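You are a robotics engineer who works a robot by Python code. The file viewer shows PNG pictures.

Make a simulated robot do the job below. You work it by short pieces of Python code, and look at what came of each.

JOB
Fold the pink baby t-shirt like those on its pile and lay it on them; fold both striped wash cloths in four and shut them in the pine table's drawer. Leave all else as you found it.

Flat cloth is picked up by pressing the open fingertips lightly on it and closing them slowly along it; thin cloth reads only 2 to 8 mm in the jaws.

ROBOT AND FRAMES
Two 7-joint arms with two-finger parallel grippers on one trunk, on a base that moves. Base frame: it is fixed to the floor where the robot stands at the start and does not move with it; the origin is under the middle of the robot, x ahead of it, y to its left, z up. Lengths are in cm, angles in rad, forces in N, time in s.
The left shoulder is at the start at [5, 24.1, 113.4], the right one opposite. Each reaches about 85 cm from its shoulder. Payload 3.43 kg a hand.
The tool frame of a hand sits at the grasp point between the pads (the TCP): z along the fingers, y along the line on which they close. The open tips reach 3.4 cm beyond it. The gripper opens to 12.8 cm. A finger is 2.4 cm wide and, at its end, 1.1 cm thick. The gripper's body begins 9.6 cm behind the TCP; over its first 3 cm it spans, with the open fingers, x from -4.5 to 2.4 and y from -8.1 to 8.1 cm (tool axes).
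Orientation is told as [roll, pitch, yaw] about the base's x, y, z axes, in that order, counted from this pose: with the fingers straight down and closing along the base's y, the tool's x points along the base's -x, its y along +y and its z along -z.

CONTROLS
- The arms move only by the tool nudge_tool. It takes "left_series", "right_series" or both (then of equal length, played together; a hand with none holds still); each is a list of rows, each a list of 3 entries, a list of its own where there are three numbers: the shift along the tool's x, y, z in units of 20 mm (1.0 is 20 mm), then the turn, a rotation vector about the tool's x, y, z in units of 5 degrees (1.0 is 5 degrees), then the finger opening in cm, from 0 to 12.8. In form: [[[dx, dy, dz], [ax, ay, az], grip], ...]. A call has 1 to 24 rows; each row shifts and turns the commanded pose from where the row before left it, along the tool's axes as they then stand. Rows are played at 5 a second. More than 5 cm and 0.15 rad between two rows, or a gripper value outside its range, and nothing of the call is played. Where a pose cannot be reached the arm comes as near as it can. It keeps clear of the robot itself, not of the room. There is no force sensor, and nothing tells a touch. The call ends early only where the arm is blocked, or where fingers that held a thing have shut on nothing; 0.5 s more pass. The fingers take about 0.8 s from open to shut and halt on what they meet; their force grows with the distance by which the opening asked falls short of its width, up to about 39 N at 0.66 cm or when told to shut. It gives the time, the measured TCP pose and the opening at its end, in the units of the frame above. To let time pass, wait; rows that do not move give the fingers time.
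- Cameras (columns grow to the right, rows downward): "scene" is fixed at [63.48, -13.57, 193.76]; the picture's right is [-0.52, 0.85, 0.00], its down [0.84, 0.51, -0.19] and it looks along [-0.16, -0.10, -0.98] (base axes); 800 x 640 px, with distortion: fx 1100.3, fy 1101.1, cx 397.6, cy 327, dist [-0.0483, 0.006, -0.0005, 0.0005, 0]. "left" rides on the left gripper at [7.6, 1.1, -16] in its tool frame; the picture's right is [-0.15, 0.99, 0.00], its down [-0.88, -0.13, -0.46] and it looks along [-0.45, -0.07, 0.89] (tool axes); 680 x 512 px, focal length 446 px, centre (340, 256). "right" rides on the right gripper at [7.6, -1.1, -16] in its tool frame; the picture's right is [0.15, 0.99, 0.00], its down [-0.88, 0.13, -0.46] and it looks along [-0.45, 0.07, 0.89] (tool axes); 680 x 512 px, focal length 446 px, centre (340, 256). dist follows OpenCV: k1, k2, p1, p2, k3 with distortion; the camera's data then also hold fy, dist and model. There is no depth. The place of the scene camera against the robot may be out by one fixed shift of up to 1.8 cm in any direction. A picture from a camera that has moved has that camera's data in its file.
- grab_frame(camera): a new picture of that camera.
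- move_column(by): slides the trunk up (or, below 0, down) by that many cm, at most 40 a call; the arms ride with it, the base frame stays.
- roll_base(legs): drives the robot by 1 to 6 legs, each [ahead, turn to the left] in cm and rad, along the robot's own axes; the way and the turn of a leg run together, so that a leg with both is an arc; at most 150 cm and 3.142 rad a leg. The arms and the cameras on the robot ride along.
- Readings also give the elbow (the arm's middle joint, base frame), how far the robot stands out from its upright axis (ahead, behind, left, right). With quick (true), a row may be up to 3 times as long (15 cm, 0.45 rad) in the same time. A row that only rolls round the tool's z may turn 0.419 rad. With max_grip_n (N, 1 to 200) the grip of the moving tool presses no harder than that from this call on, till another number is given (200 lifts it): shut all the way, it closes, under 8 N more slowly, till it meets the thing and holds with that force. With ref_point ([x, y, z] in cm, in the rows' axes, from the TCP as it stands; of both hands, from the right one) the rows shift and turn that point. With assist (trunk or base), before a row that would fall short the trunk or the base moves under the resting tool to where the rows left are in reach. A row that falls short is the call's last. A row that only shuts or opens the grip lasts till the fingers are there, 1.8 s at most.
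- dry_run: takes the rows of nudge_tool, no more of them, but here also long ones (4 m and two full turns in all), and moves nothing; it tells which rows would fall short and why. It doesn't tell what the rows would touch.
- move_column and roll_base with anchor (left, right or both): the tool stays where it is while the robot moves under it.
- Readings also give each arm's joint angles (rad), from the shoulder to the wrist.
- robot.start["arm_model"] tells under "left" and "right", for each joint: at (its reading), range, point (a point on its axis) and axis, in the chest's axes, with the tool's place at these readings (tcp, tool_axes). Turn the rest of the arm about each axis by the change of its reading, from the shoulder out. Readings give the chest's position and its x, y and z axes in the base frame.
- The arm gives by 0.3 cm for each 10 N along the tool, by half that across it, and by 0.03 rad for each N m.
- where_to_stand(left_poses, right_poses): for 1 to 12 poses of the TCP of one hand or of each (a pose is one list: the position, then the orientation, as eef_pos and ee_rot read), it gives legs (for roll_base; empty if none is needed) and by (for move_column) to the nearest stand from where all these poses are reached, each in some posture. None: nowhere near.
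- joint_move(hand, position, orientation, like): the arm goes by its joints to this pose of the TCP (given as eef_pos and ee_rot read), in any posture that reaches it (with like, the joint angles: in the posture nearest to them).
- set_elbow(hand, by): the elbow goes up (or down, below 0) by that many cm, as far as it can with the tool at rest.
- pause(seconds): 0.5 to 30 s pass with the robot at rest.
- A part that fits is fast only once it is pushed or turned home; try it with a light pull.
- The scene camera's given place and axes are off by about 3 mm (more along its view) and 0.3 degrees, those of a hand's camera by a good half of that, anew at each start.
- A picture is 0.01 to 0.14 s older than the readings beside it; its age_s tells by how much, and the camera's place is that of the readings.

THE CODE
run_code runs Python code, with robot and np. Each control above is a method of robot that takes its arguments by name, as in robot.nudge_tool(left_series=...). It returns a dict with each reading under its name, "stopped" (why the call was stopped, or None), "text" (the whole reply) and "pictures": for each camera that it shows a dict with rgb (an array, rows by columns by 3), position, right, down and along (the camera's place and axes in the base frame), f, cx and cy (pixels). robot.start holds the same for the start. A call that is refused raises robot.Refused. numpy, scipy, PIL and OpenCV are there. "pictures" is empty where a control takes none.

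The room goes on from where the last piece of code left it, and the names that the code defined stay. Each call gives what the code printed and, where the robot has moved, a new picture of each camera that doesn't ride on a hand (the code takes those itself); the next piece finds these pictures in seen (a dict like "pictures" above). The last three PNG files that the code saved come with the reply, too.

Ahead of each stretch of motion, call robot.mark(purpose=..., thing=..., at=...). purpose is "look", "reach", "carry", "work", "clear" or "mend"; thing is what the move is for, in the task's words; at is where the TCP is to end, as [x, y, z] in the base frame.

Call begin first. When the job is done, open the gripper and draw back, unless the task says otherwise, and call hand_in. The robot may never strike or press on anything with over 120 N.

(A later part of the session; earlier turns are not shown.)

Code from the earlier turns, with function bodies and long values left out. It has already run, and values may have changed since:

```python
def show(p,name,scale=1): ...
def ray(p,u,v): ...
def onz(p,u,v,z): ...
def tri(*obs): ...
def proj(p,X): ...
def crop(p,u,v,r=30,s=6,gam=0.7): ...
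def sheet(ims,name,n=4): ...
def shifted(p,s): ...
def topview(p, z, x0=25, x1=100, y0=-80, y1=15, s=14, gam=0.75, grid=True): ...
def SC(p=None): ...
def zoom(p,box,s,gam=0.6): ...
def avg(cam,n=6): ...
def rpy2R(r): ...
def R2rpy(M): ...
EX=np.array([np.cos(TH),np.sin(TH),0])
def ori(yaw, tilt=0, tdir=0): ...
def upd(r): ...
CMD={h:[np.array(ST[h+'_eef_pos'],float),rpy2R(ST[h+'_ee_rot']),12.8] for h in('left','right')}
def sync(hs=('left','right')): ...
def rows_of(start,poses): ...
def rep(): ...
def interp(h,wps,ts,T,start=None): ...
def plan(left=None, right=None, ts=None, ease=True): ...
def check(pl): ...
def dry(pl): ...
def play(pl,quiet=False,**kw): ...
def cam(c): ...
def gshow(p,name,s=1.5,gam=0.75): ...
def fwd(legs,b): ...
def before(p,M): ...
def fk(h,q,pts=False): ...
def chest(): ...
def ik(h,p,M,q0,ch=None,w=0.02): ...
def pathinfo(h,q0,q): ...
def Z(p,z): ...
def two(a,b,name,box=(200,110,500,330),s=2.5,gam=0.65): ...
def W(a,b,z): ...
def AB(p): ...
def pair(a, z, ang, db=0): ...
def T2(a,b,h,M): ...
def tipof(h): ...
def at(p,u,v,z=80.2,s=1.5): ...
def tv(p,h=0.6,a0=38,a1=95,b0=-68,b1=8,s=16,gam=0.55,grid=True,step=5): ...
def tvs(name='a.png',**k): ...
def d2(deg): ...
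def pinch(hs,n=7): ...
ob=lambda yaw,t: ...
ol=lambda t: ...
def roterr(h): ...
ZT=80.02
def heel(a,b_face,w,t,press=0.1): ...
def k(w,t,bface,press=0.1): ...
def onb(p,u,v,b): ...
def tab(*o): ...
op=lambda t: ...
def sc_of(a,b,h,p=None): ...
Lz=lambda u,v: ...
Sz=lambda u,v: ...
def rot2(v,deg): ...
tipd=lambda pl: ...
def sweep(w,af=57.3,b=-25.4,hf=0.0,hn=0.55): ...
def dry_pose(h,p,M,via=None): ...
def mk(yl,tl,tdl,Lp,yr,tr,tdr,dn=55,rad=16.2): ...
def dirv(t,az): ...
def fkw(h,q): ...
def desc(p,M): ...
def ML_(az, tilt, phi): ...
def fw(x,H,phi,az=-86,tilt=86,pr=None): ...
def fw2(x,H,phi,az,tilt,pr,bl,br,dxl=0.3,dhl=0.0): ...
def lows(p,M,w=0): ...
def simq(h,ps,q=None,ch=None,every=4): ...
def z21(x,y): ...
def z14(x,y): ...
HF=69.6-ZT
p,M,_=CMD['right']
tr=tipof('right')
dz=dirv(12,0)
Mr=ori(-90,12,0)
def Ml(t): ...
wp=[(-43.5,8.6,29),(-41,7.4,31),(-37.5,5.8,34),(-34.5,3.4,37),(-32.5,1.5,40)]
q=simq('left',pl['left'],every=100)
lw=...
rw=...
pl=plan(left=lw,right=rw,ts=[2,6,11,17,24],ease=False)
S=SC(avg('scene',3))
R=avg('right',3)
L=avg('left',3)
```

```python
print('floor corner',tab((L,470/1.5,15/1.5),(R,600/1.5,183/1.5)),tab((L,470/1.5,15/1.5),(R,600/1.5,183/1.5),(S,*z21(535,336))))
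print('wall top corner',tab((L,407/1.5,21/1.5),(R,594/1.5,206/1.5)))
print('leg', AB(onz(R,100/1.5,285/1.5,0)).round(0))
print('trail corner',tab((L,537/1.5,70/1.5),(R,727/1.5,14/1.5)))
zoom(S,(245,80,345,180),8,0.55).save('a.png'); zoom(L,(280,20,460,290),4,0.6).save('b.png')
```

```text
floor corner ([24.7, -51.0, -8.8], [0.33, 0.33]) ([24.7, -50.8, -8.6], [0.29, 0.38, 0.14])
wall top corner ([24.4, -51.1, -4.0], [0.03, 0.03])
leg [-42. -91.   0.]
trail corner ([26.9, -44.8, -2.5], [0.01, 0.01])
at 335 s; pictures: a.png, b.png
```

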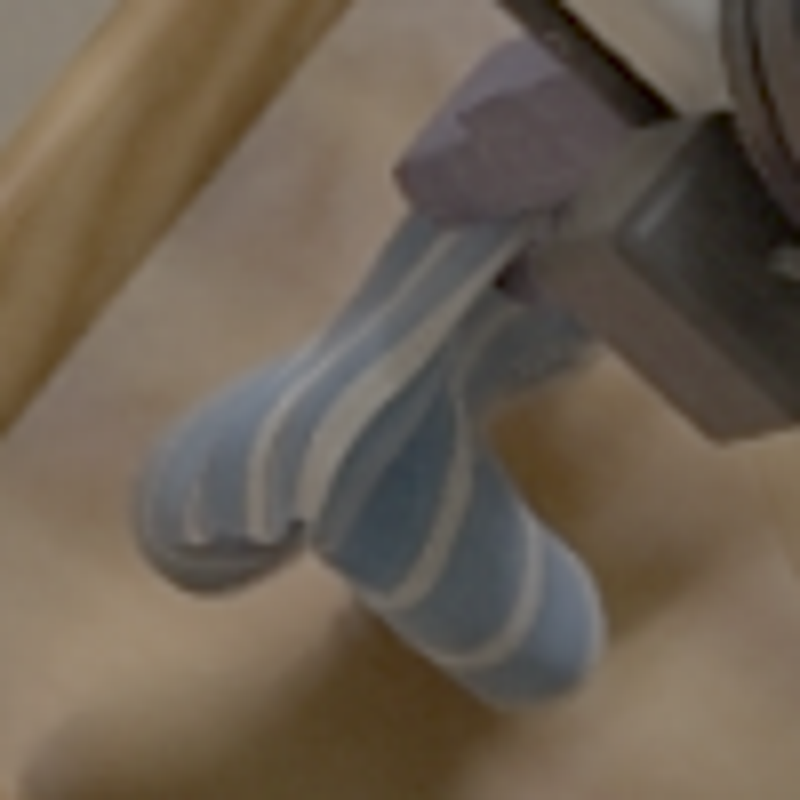

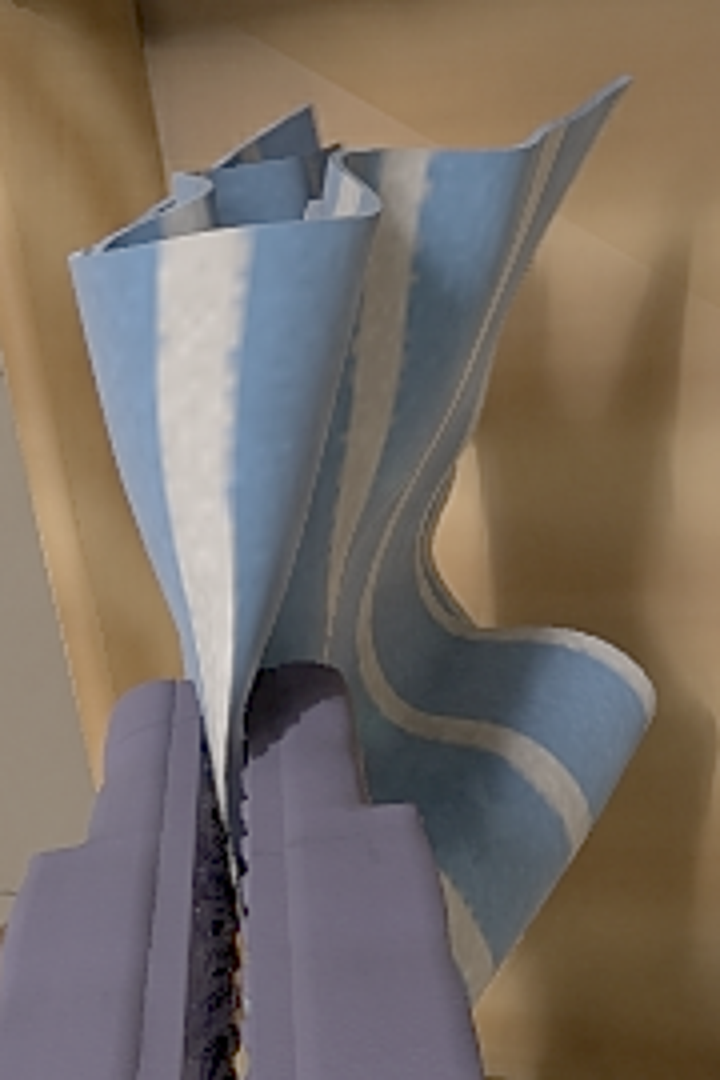

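```python
ims=[zoom(L,(260,0,340,50),10,0.5),zoom(R,(370,100,450,160),10,0.5)]
sheet(ims,'a.png',2)
for h in (-11,-10.5,-10,-9.5,-9):
    X=W(24.4,-51.1,ZT+h); print(h,(proj(L,X)-[260,0])*10,(proj(R,X)-[370,100])*10,(proj(S,X)-[220,0])*6)
```

```text
-11 [649.73694858  91.14317565] [184.58148859 145.7447879 ] [535.44993632 365.2672717 ]
-10.5 [617.18687585  94.9704381 ] [189.15290831 158.78495595] [533.48587614 354.58773788]
-10 [583.87612551  98.8871416 ] [193.86499738 172.22638923] [531.5073516  343.82910099]
-9.5 [549.77771737 102.89645851] [198.72435014 186.08789843] [529.51420387 332.99048727]
-9 [514.86338005 107.00171299] [203.7379797  200.38948869] [527.50627181 322.07101015]
at 335 s; pictures: a.png
```

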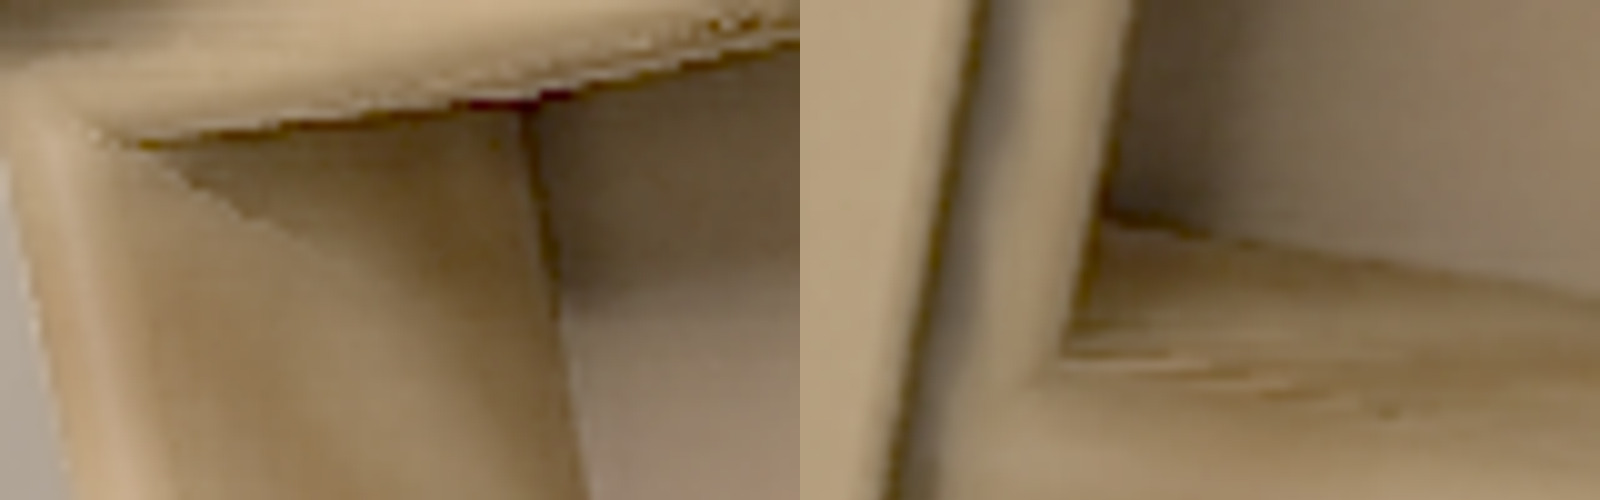

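```python
HF=-9.1
wp=[(-44.5,9.6,29),(-42,8.0,31),(-38.3,6.4,34),(-34.8,4.0,37),(-32.3,1.6,40)]
pl=plan(left=[(*T2(33.6,b,HF+H,Ml(t)),0) for b,H,t in wp],ts=[5,8,12,17,22]); dry(pl)
r=play(pl)
S=SC(avg('scene',3)); R=avg('right',3); L=avg('left',3); zoom(S,(230,60,470,260),5,0.55).save('a.png'); gshow(L,'b.png',gam=0.6); gshow(R,'c.png',gam=0.6)
```

```text
left 22 max step 1.4 cm 0.016 rad
every row is in reach
left [30.99, -32.65, 75.12] err [-0.05  0.09 -0.  ] rot err 0.2 open 0.31 q [1.503, 0.311, -2.159, 1.676, -1.407, 0.297, -2.002] elb [28.6, 6.9, 110.3]
right [17.61, -55.64, 83.96] err [-0.05 -0.02  0.04] rot err 0.2 open 2.18 q [1.442, 1.431, -1.682, 2.388, -1.73, 1.443, -0.597] elb [-1.5, -77.6, 112.4]
t 341.3 base [-8.46, -22.7, -0.074] chest [-8.59, -22.33, 113.42] stopped None
at 341 s; pictures: scene, a.png, b.png, c.png
```

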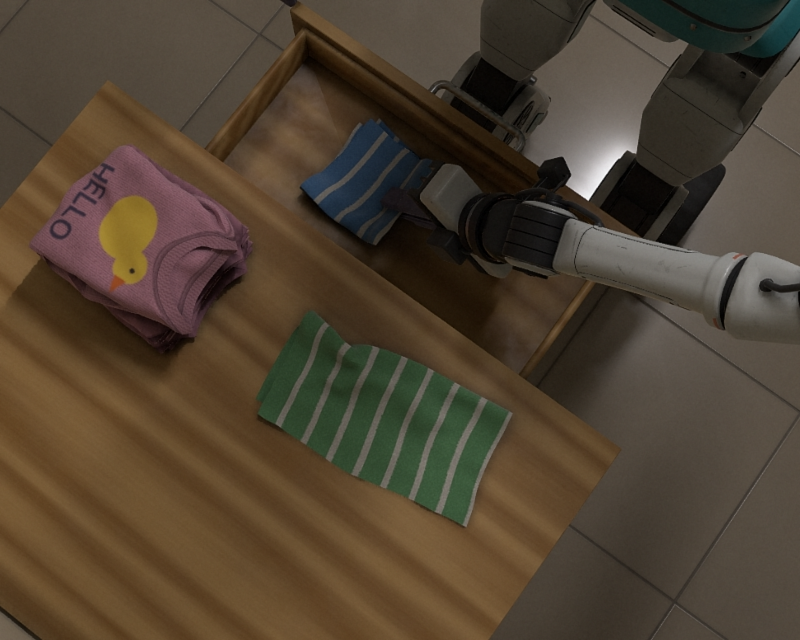

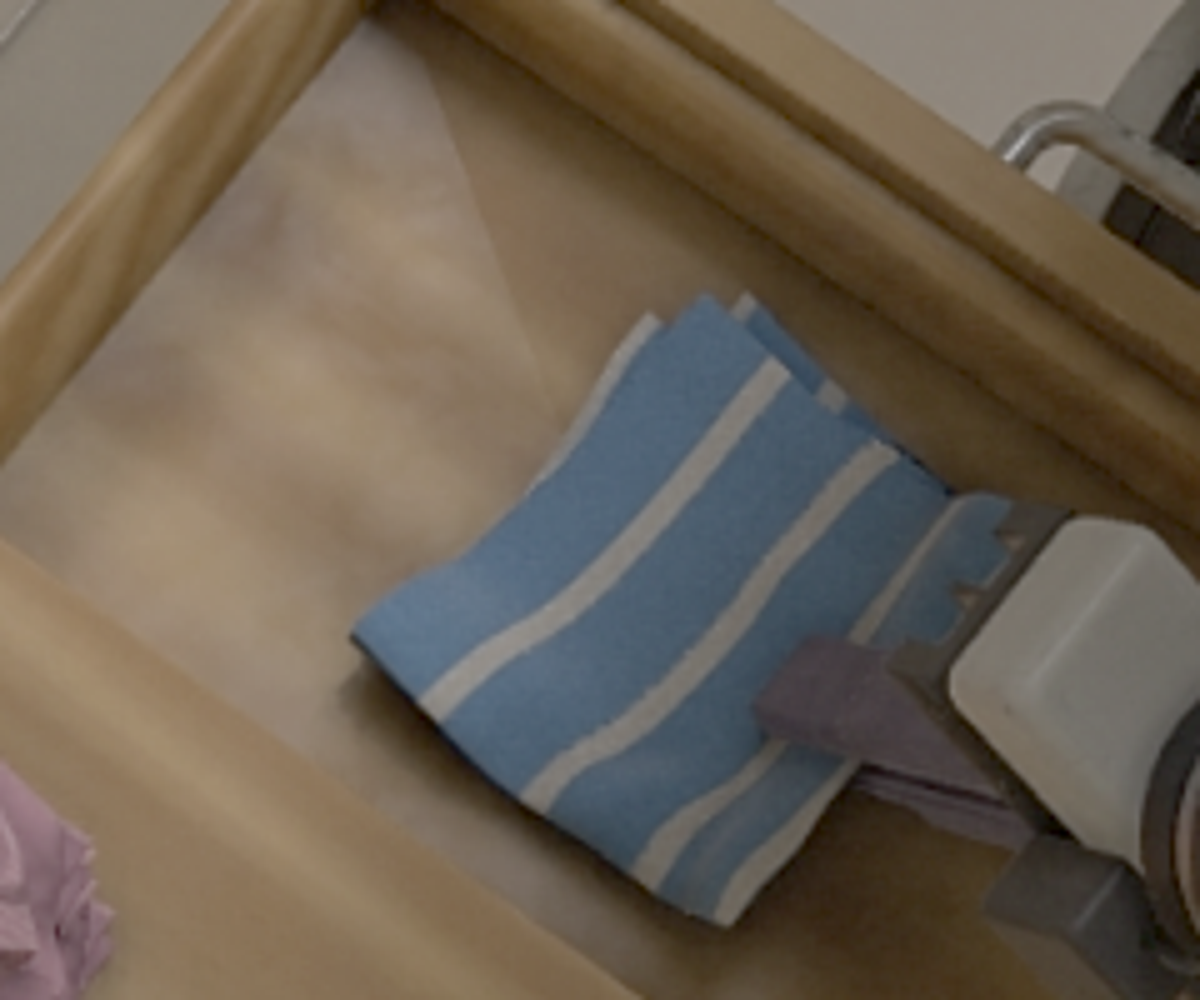

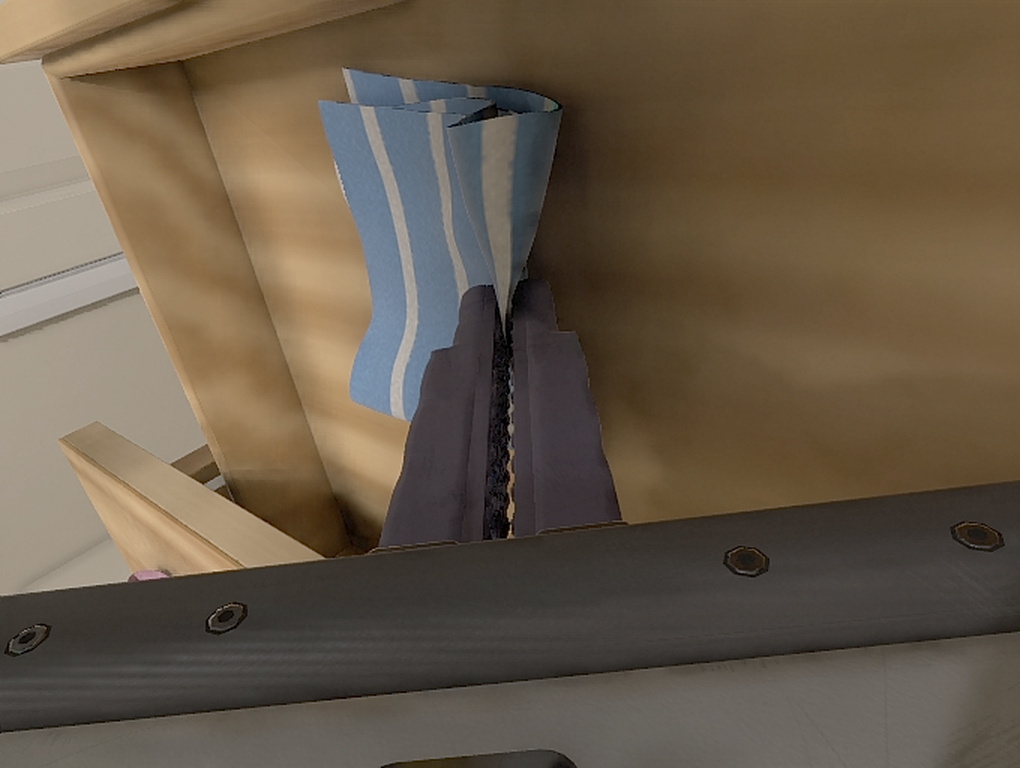

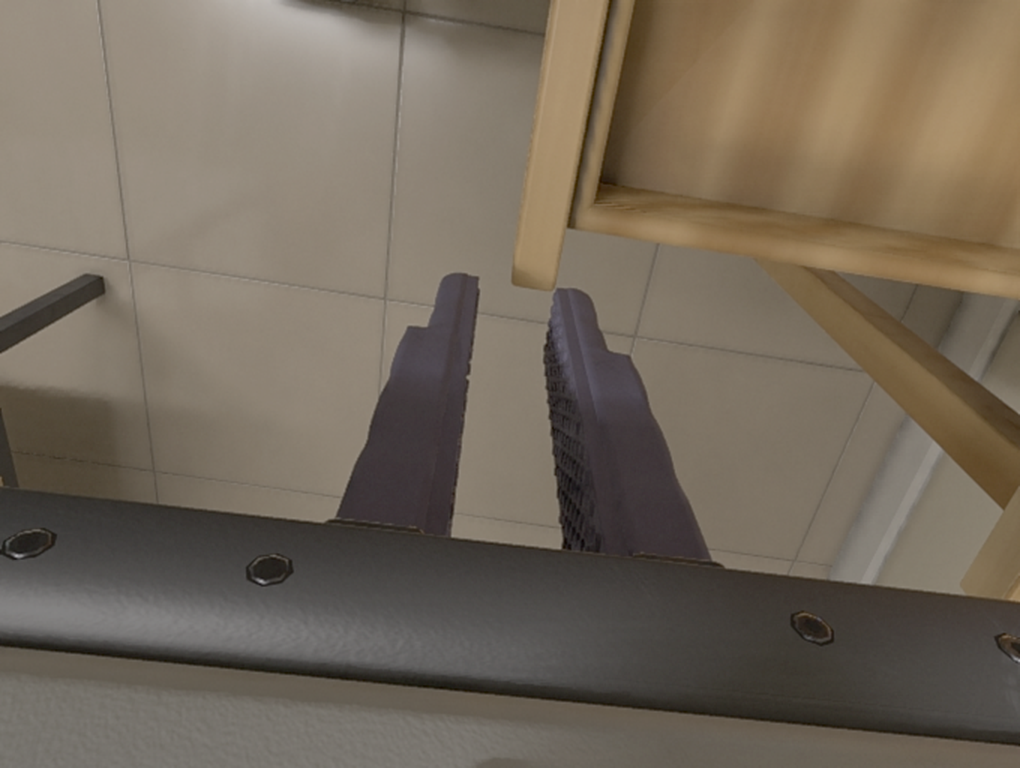

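```python
pl=plan(left=[(*T2(33.6,-31.9,HF+1.7,Ml(36)),1.3),(*T2(33.6,-29.8,HF+1.7,Ml(12)),5.0),(*T2(33.6,-28.0,HF+1.6,Ml(9)),5.0)],ts=[2,9,13],ease=False); pl['left'][0][2]=1.2; dry(pl)
robot.mark(purpose='clear',thing='blue striped wash cloth',at=pl['left'][-1][0].round(1).tolist())
r=play(pl)
S=SC(avg('scene',3)); L=avg('left',3); zoom(S,(250,80,490,280),5,0.55).save('a.png'); gshow(L,'b.png',gam=0.6)
```

```text
left 13 max step 0.5 cm 0.060 rad
every row is in reach
left [31.22, -30.08, 75.87] err [-0.04  0.03 -0.01] rot err 0.2 open 5.03 q [1.749, -0.012, -2.26, 1.588, -1.332, 0.731, -1.719] elb [28.7, -2.9, 117.8]
right [17.61, -55.65, 83.95] err [-0.05 -0.03  0.03] rot err 0.3 open 2.18 q [1.44, 1.429, -1.684, 2.388, -1.733, 1.442, -0.595] elb [-1.5, -77.6, 112.5]
t 344.4 base [-8.46, -22.7, -0.074] chest [-8.59, -22.34, 113.53] stopped None
at 344 s; pictures: scene, a.png, b.png
```

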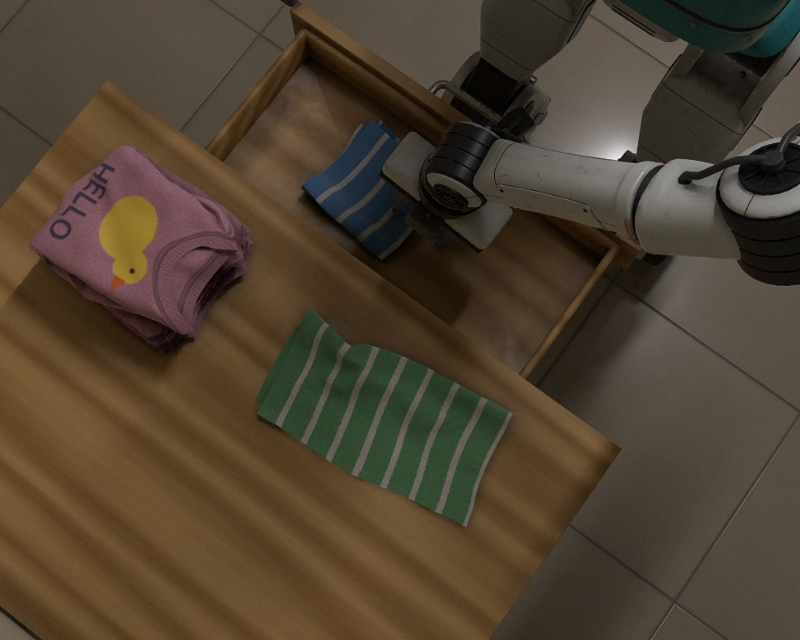

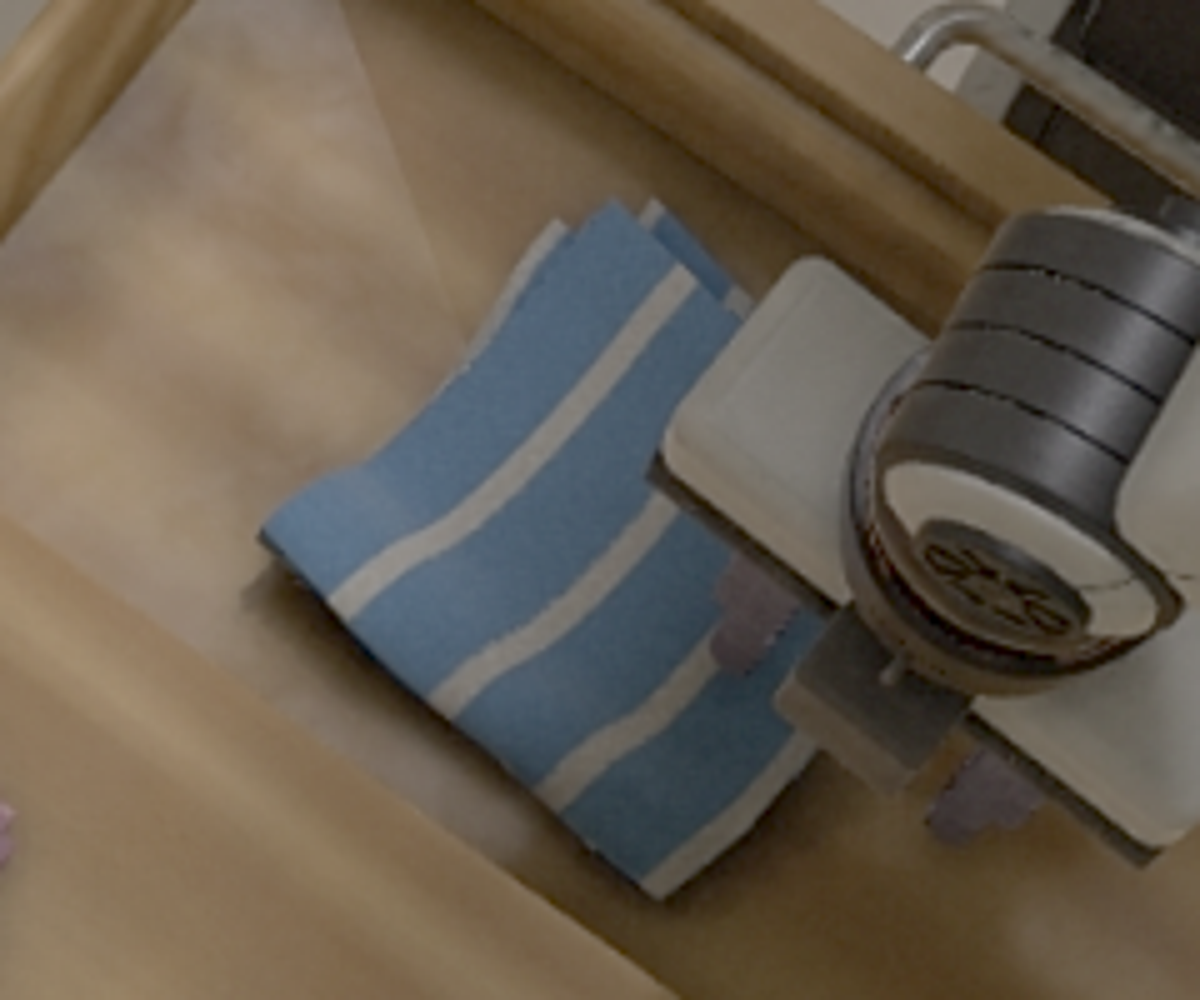

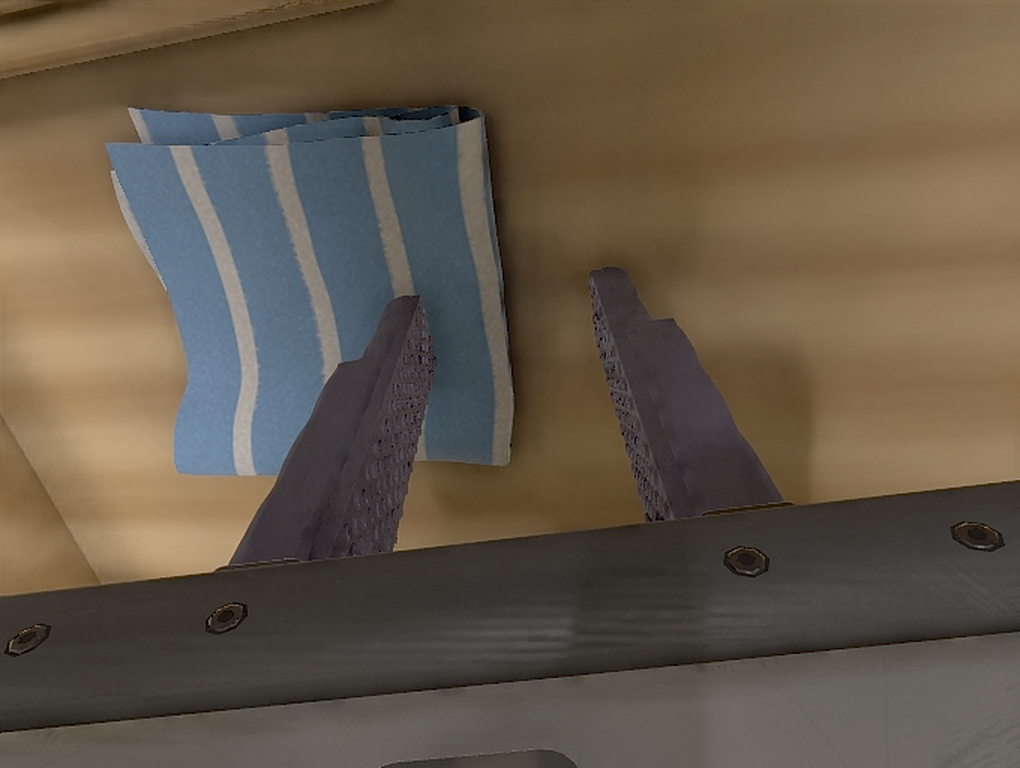

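```python
def sz(x,y): return 250+x/5,80+y/5
for nm,s,l in[('far end',(262,535),(176,468)),('far fold',(660,897),(508,465)),('near end top',(614,200),(106,143)),('near end bottom',(656,199),(127,107)),('stripe1 far',(340,610),(243,474)),('stripe1 near',(690,272),(179,147)),('stripe1 hump',(400,550),(249,400))]:
    X,e=tab((S,*sz(*s)),(L,l[0]/1.5,l[1]/1.5)); print(nm,X,'H %.1f'%(X[2]-HF),e)
tv(S,h=0.6,a0=42,a1=66,b0=-36,b1=0,s=30,gam=0.55,step=2).save('a.png')
tv(L,h=HF+1,a0=22,a1=44,b0=-48,b1=-22,s=36,gam=0.6,step=2).save('b.png')
```

```text
far end [38.1, -41.3, -7.0] H 2.1 [0.23, 0.23]
far fold [39.5, -29.1, -8.3] H 0.8 [0.05, 0.05]
near end top [26.7, -39.8, -8.2] H 0.9 [0.04, 0.04]
near end bottom [25.9, -39.2, -9.0] H 0.1 [0.05, 0.05]
stripe1 far [38.6, -38.8, -7.0] H 2.1 [0.15, 0.15]
stripe1 near [27.2, -37.3, -8.0] H 1.1 [0.02, 0.02]
stripe1 hump [36.3, -38.8, -8.8] H 0.3 [0.0, 0.0]
at 344 s; pictures: a.png, b.png
```

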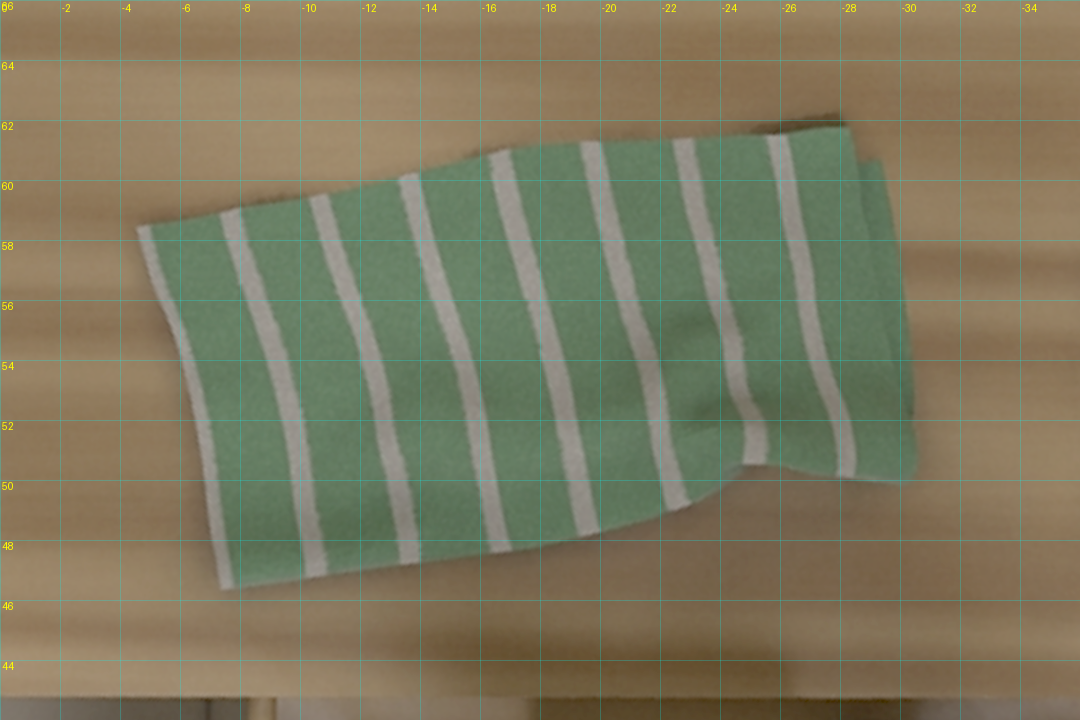

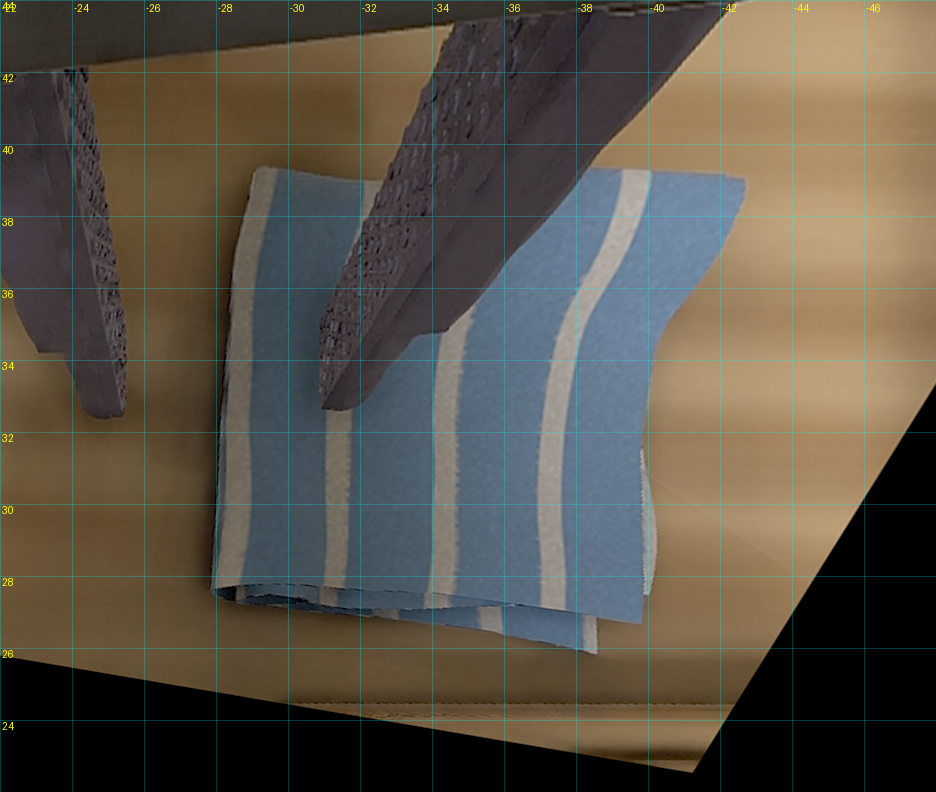

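```python
Mg=ori(-349,0,0)
pl=plan(left=[(*T2(33.6,-27.3,-2.5,Ml(7)),5.5),(*T2(37,-24.5,4.5,ori(-358,5,-80)),7),(*T2(48.5,-19.5,7,ori(-352,2,-45)),8),(*T2(53.9,-18.1,3.2,Mg),8)],ts=[4,8,14,19]); dry(pl)
robot.mark(purpose='reach',thing='green striped wash cloth',at=T2(53.9,-18.1,0,Mg)[0].round(1).tolist())
r=play(pl)
S=SC(avg('scene',4)); L=avg('left',3); gshow(L,'b.png'); tv(L,h=0.6,a0=42,a1=66,b0=-34,b1=-2,s=30,gam=0.6,step=2).save('c.png'); tv(S,h=HF+1,a0=22,a1=44,b0=-48,b1=-22,s=36,gam=0.5,step=2).save('a.png')
```

```text
left 19 max step 2.9 cm 0.024 rad
every row is in reach
left [52.29, -22.35, 86.69] err [0.04 0.07 0.07] rot err 0.4 open 8.03 q [1.691, -0.061, -2.119, 0.661, -1.049, 1.335, -2.33] elb [28.6, -4.6, 116.1]
right [17.61, -55.64, 83.96] err [-0.05 -0.02  0.04] rot err 0.2 open 2.18 q [1.44, 1.431, -1.684, 2.388, -1.731, 1.443, -0.597] elb [-1.5, -77.6, 112.4]
t 349.2 base [-8.46, -22.7, -0.074] chest [-8.59, -22.33, 113.48] stopped None
at 349 s; pictures: scene, b.png, c.png, a.png
```

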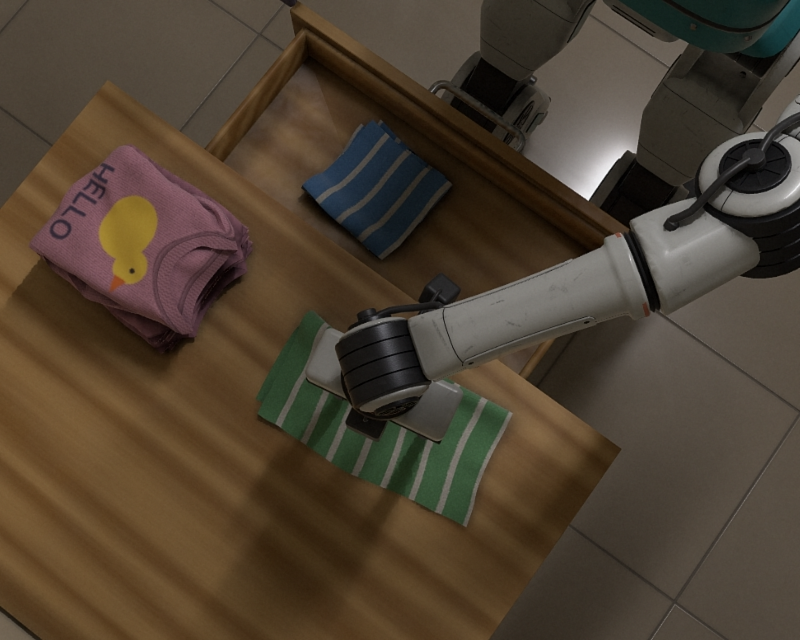

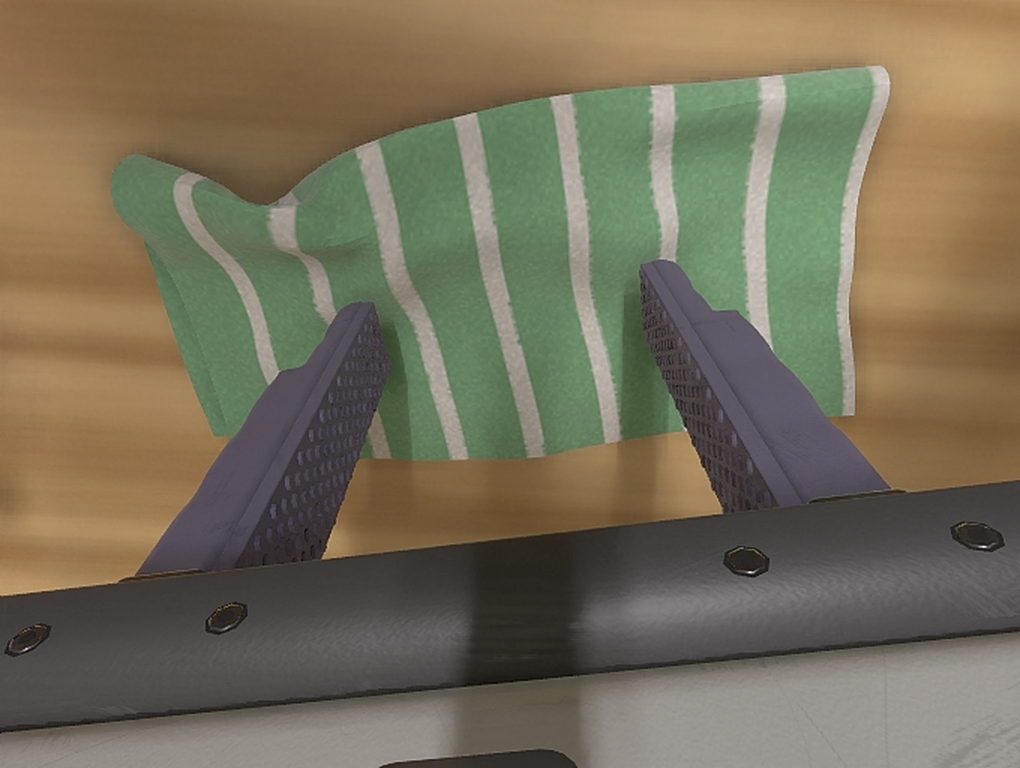

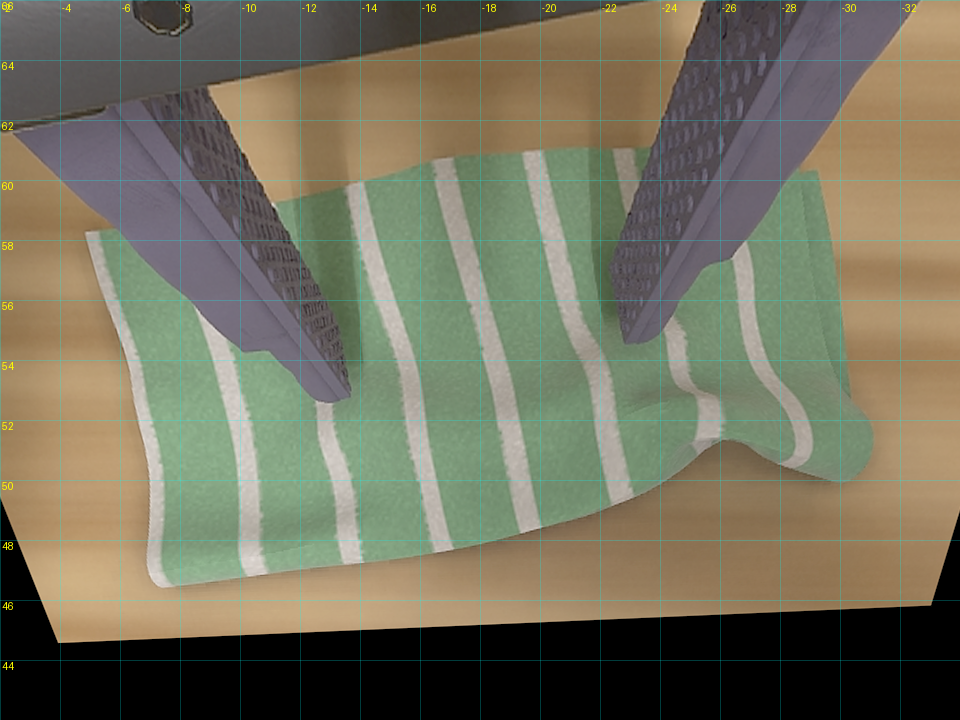

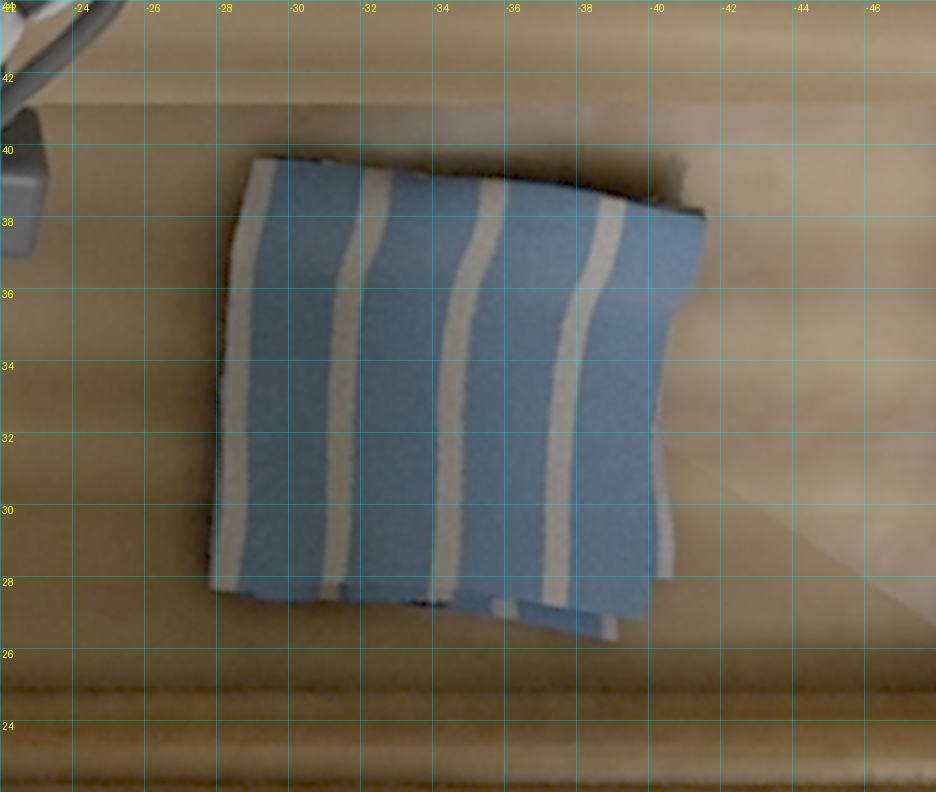

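```python
robot.mark(purpose='work',thing='green striped wash cloth',at=T2(54.3,-18.15,0,Mg)[0].round(1).tolist())
r=play(plan(left=[(*T2(54.3,-18.15,-0.07,Mg),8)],ts=[5])); print(tipof('left'))
r=pinch(['left'],9); rep(); print(tipof('left'))
L=avg('left',3); gshow(L,'b.png')
```

```text
left [52.68, -22.49, 83.62] err [0.03 0.01 0.27] rot err 0.3 open 8.03 q [1.613, -0.099, -2.126, 0.567, -1.066, 1.314, -2.367] elb [28.5, -5.7, 113.7]
right [17.59, -55.64, 83.97] err [-0.07 -0.02  0.05] rot err 0.2 open 2.18 q [1.44, 1.431, -1.684, 2.388, -1.733, 1.442, -0.597] elb [-1.5, -77.6, 112.4]
t 350.6 base [-8.46, -22.7, -0.074] chest [-8.62, -22.33, 113.49] stopped None
[ 54.35 -18.14   0.2 ]
left [52.77, -22.51, 83.71] err [ 0.12 -0.01  0.36] rot err 0.3 open 0.82 q [1.607, -0.112, -2.124, 0.543, -1.068, 1.326, -2.377] elb [28.4, -6.1, 113.6]
right [17.58, -55.63, 83.98] err [-0.08 -0.01  0.06] rot err 0.2 open 2.18 q [1.44, 1.431, -1.684, 2.388, -1.731, 1.443, -0.597] elb [-1.5, -77.6, 112.4]
t 360.0 base [-8.46, -22.7, -0.074] chest [-8.64, -22.33, 113.48] stopped None
[ 54.44 -18.14   0.29]
at 360 s; pictures: scene, b.png
```

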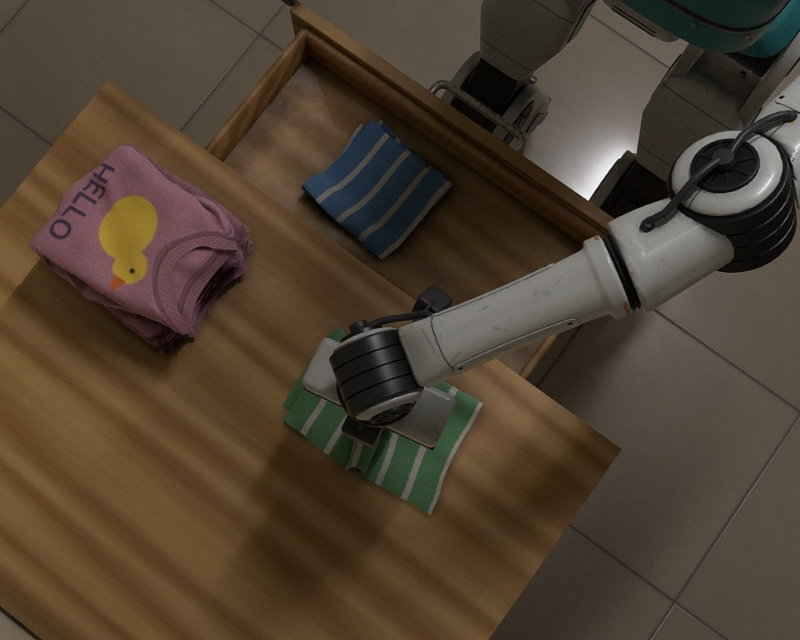

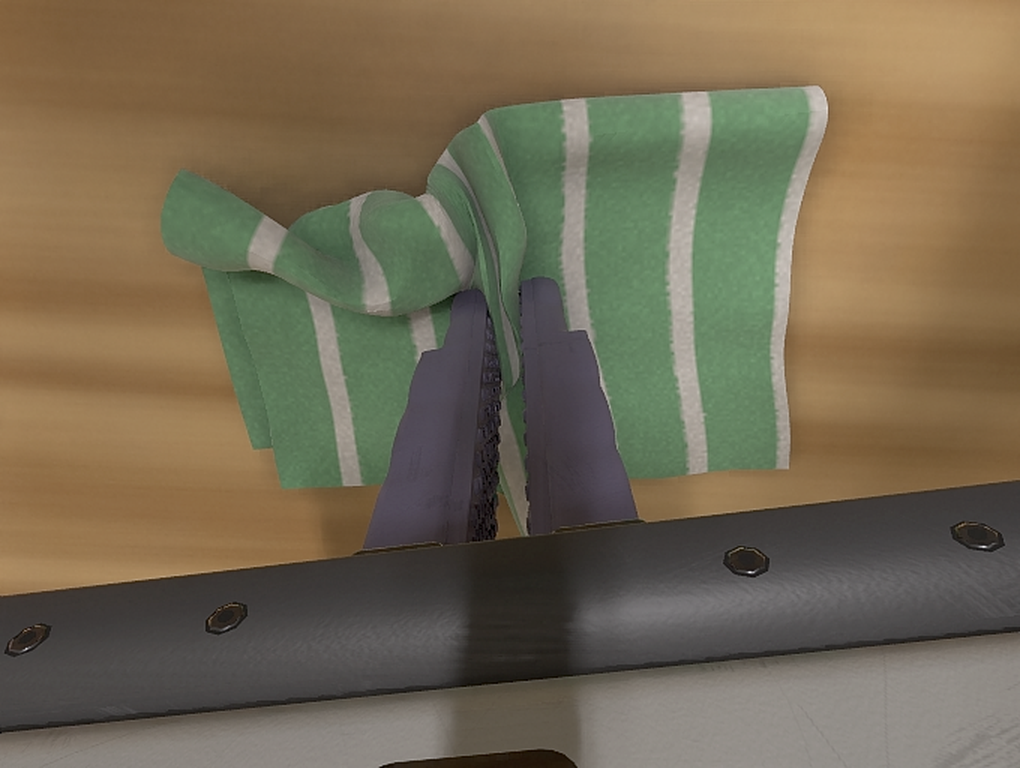

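```python
robot.mark(purpose='carry',thing='green striped wash cloth',at=T2(52,-18.6,13,Mg)[0].round(1).tolist())
pl=plan(left=[(*T2(54.2,-18.15,8,Mg),0),(*T2(52,-18.6,13,ori(-351,3,-90)),0)],ts=[8,13]); dry(pl)
r=play(pl)
S=SC(avg('scene',3)); L=avg('left',3); gshow(L,'b.png'); zoom(S,(280,300,480,480),5,0.55).save('a.png')
```

```text
left 13 max step 1.2 cm 0.014 rad
every row is in reach
left [50.34, -22.58, 96.47] err [0.01 0.01 0.05] rot err 0.2 open 0.39 q [1.897, 0.03, -2.068, 0.841, -0.96, 1.421, -2.307] elb [27.8, -1.7, 122.5]
right [17.61, -55.64, 83.96] err [-0.05 -0.02  0.04] rot err 0.2 open 2.18 q [1.442, 1.431, -1.682, 2.389, -1.73, 1.445, -0.597] elb [-1.5, -77.6, 112.4]
t 363.4 base [-8.46, -22.7, -0.074] chest [-8.59, -22.33, 113.4] stopped None
at 364 s; pictures: scene, b.png, a.png
```

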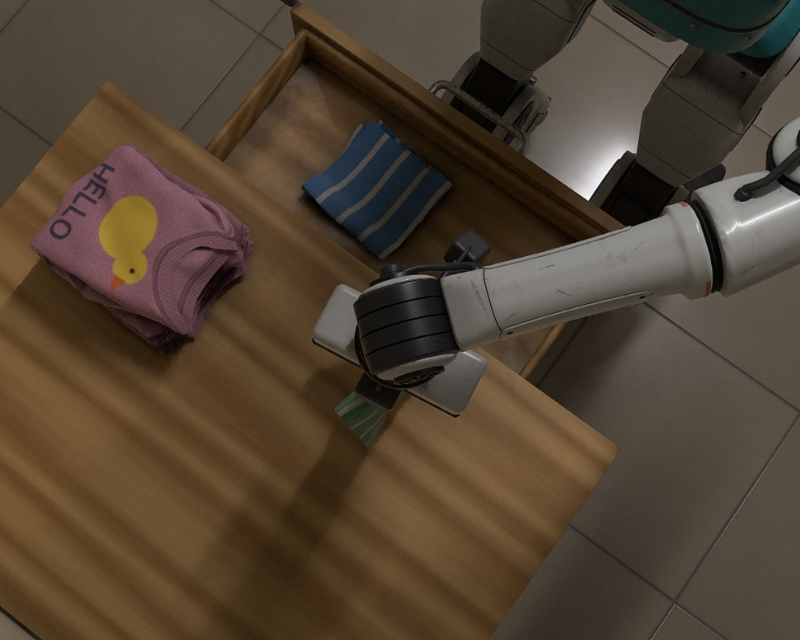

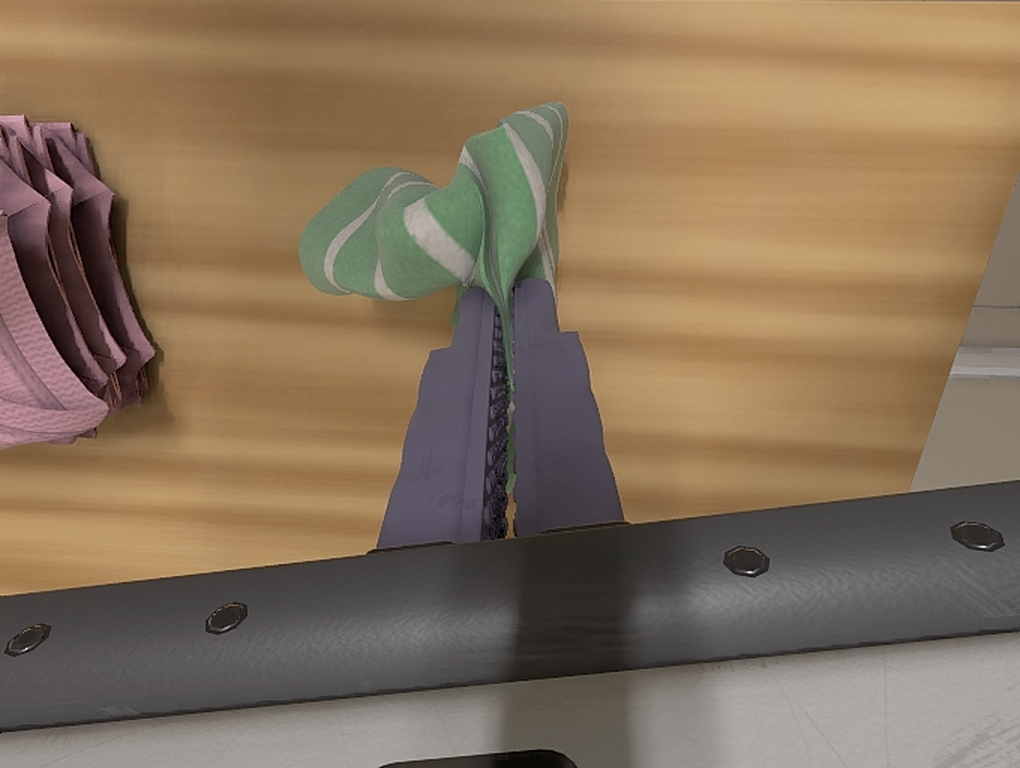

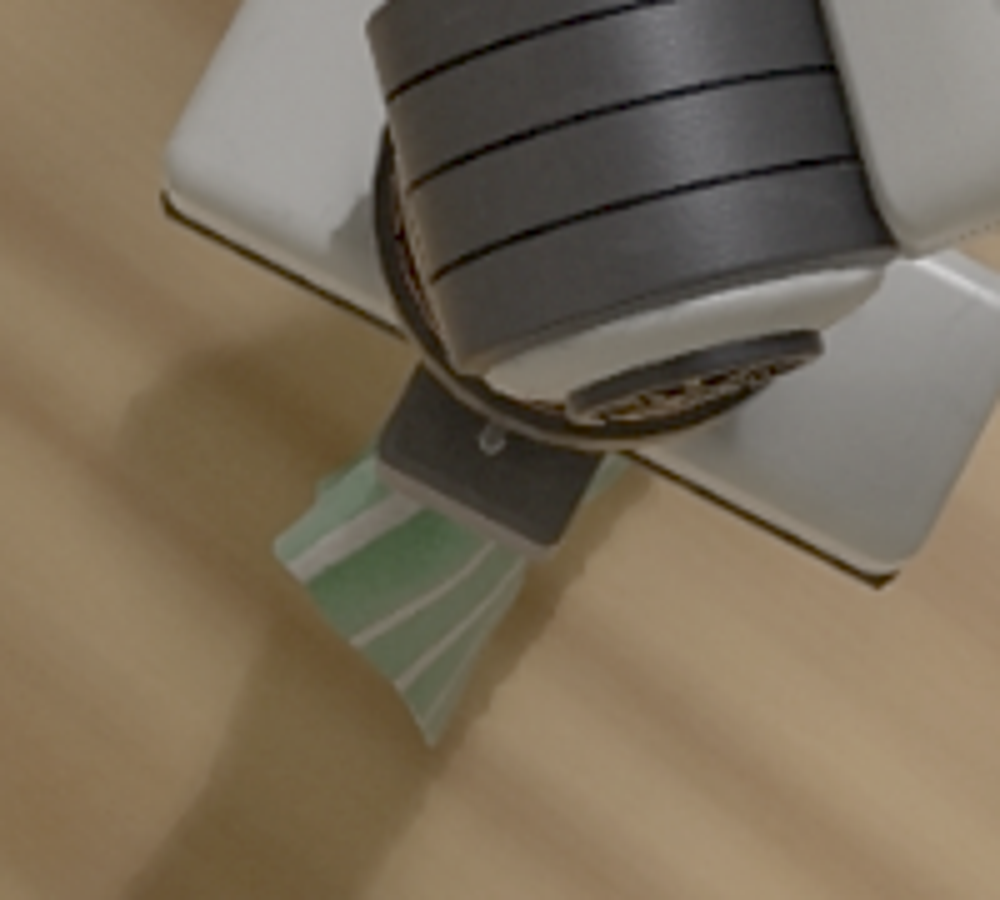

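```python
wp=[(-28.3,9.8,28),(-26.6,8.1,31),(-23.8,6.4,34),(-20.8,4.0,37),(-18.3,1.6,40)]
lw=[(*T2(42,-22,12.5,ori(-356,12,-90)),0),(*T2(34.3,-27,8,Ml(22)),0)]+[(*T2(33.6,b,HF+H,Ml(t)),0) for b,H,t in wp]
pl=plan(left=lw,ts=[6,12,17,20,24,29,34]); dry(pl); simq('left',pl['left'],every=5)
```

```text
left 34 max step 2.1 cm 0.037 rad
every row is in reach
    left 4 [ 2.    0.21 -2.04  1.32 -0.97  1.22 -2.13] 0.0
    left 9 [ 2.03  0.32 -2.03  1.7  -1.03  0.97 -1.97] 0.0
    left 14 [ 1.91  0.32 -2.12  1.84 -1.22  0.65 -1.87] 0.0
    left 19 [ 1.77  0.41 -2.19  1.86 -1.32  0.47 -1.95] 0.0
    left 24 [ 1.66  0.58 -2.19  1.87 -1.3   0.43 -2.16] 0.0
    left 29 [ 1.54  0.69 -2.14  1.84 -1.23  0.43 -2.38] 0.0
    left 33 [ 1.45  0.75 -2.09  1.81 -1.17  0.44 -2.53] 0.0
at 364 s; pictures: scene
```

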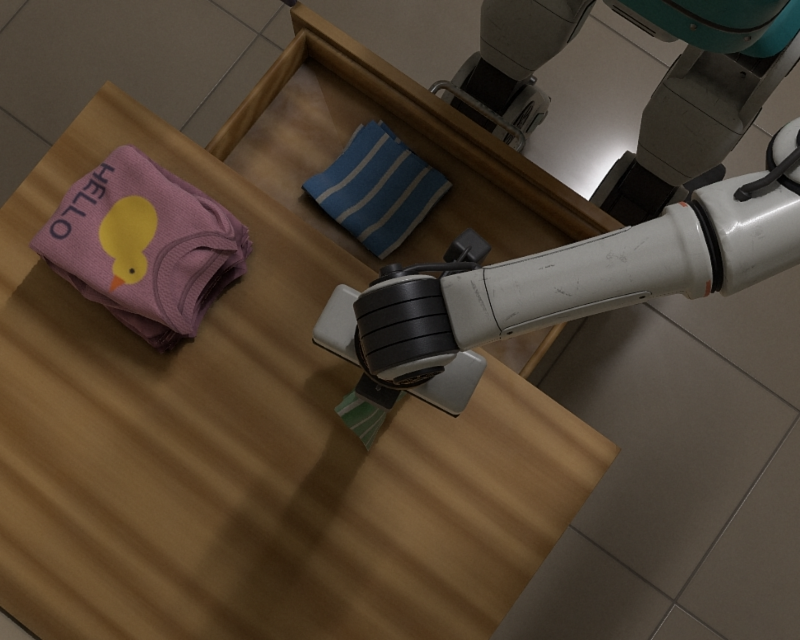

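```python
wp=[(-27.6,10.6,28),(-25.3,8.4,31),(-22.6,6.5,34),(-20.1,4.0,37),(-18.1,1.6,40)]
lw=[(*T2(42,-22,12.5,ori(-356,12,-90)),0),(*T2(34.3,-26.5,8.5,Ml(22)),0)]+[(*T2(33.6,b,HF+H,Ml(t)),0) for b,H,t in wp]
pl=plan(left=lw,ts=[6,12,17,21,25,29,34]); dry(pl)
robot.mark(purpose='carry',thing='green striped wash cloth',at=pl['left'][-1][0].round(1).tolist())
r=play(pl)
S=SC(avg('scene',3)); L=avg('left',3); gshow(L,'b.png',gam=0.6); zoom(S,(360,140,600,340),5,0.55).save('a.png')
```

```text
left 34 max step 2.0 cm 0.037 rad
every row is in reach
left [32.19, -18.56, 75.12] err [-0.01  0.03 -0.  ] rot err 0.2 open 0.39 q [1.431, 0.763, -2.073, 1.803, -1.175, 0.456, -2.543] elb [22.9, 19.7, 109.3]
right [17.61, -55.63, 83.96] err [-0.05 -0.01  0.04] rot err 0.2 open 2.18 q [1.438, 1.429, -1.684, 2.388, -1.735, 1.442, -0.597] elb [-1.5, -77.6, 112.5]
t 371.6 base [-8.46, -22.7, -0.074] chest [-8.59, -22.32, 113.54] stopped None
at 372 s; pictures: scene, b.png, a.png
```

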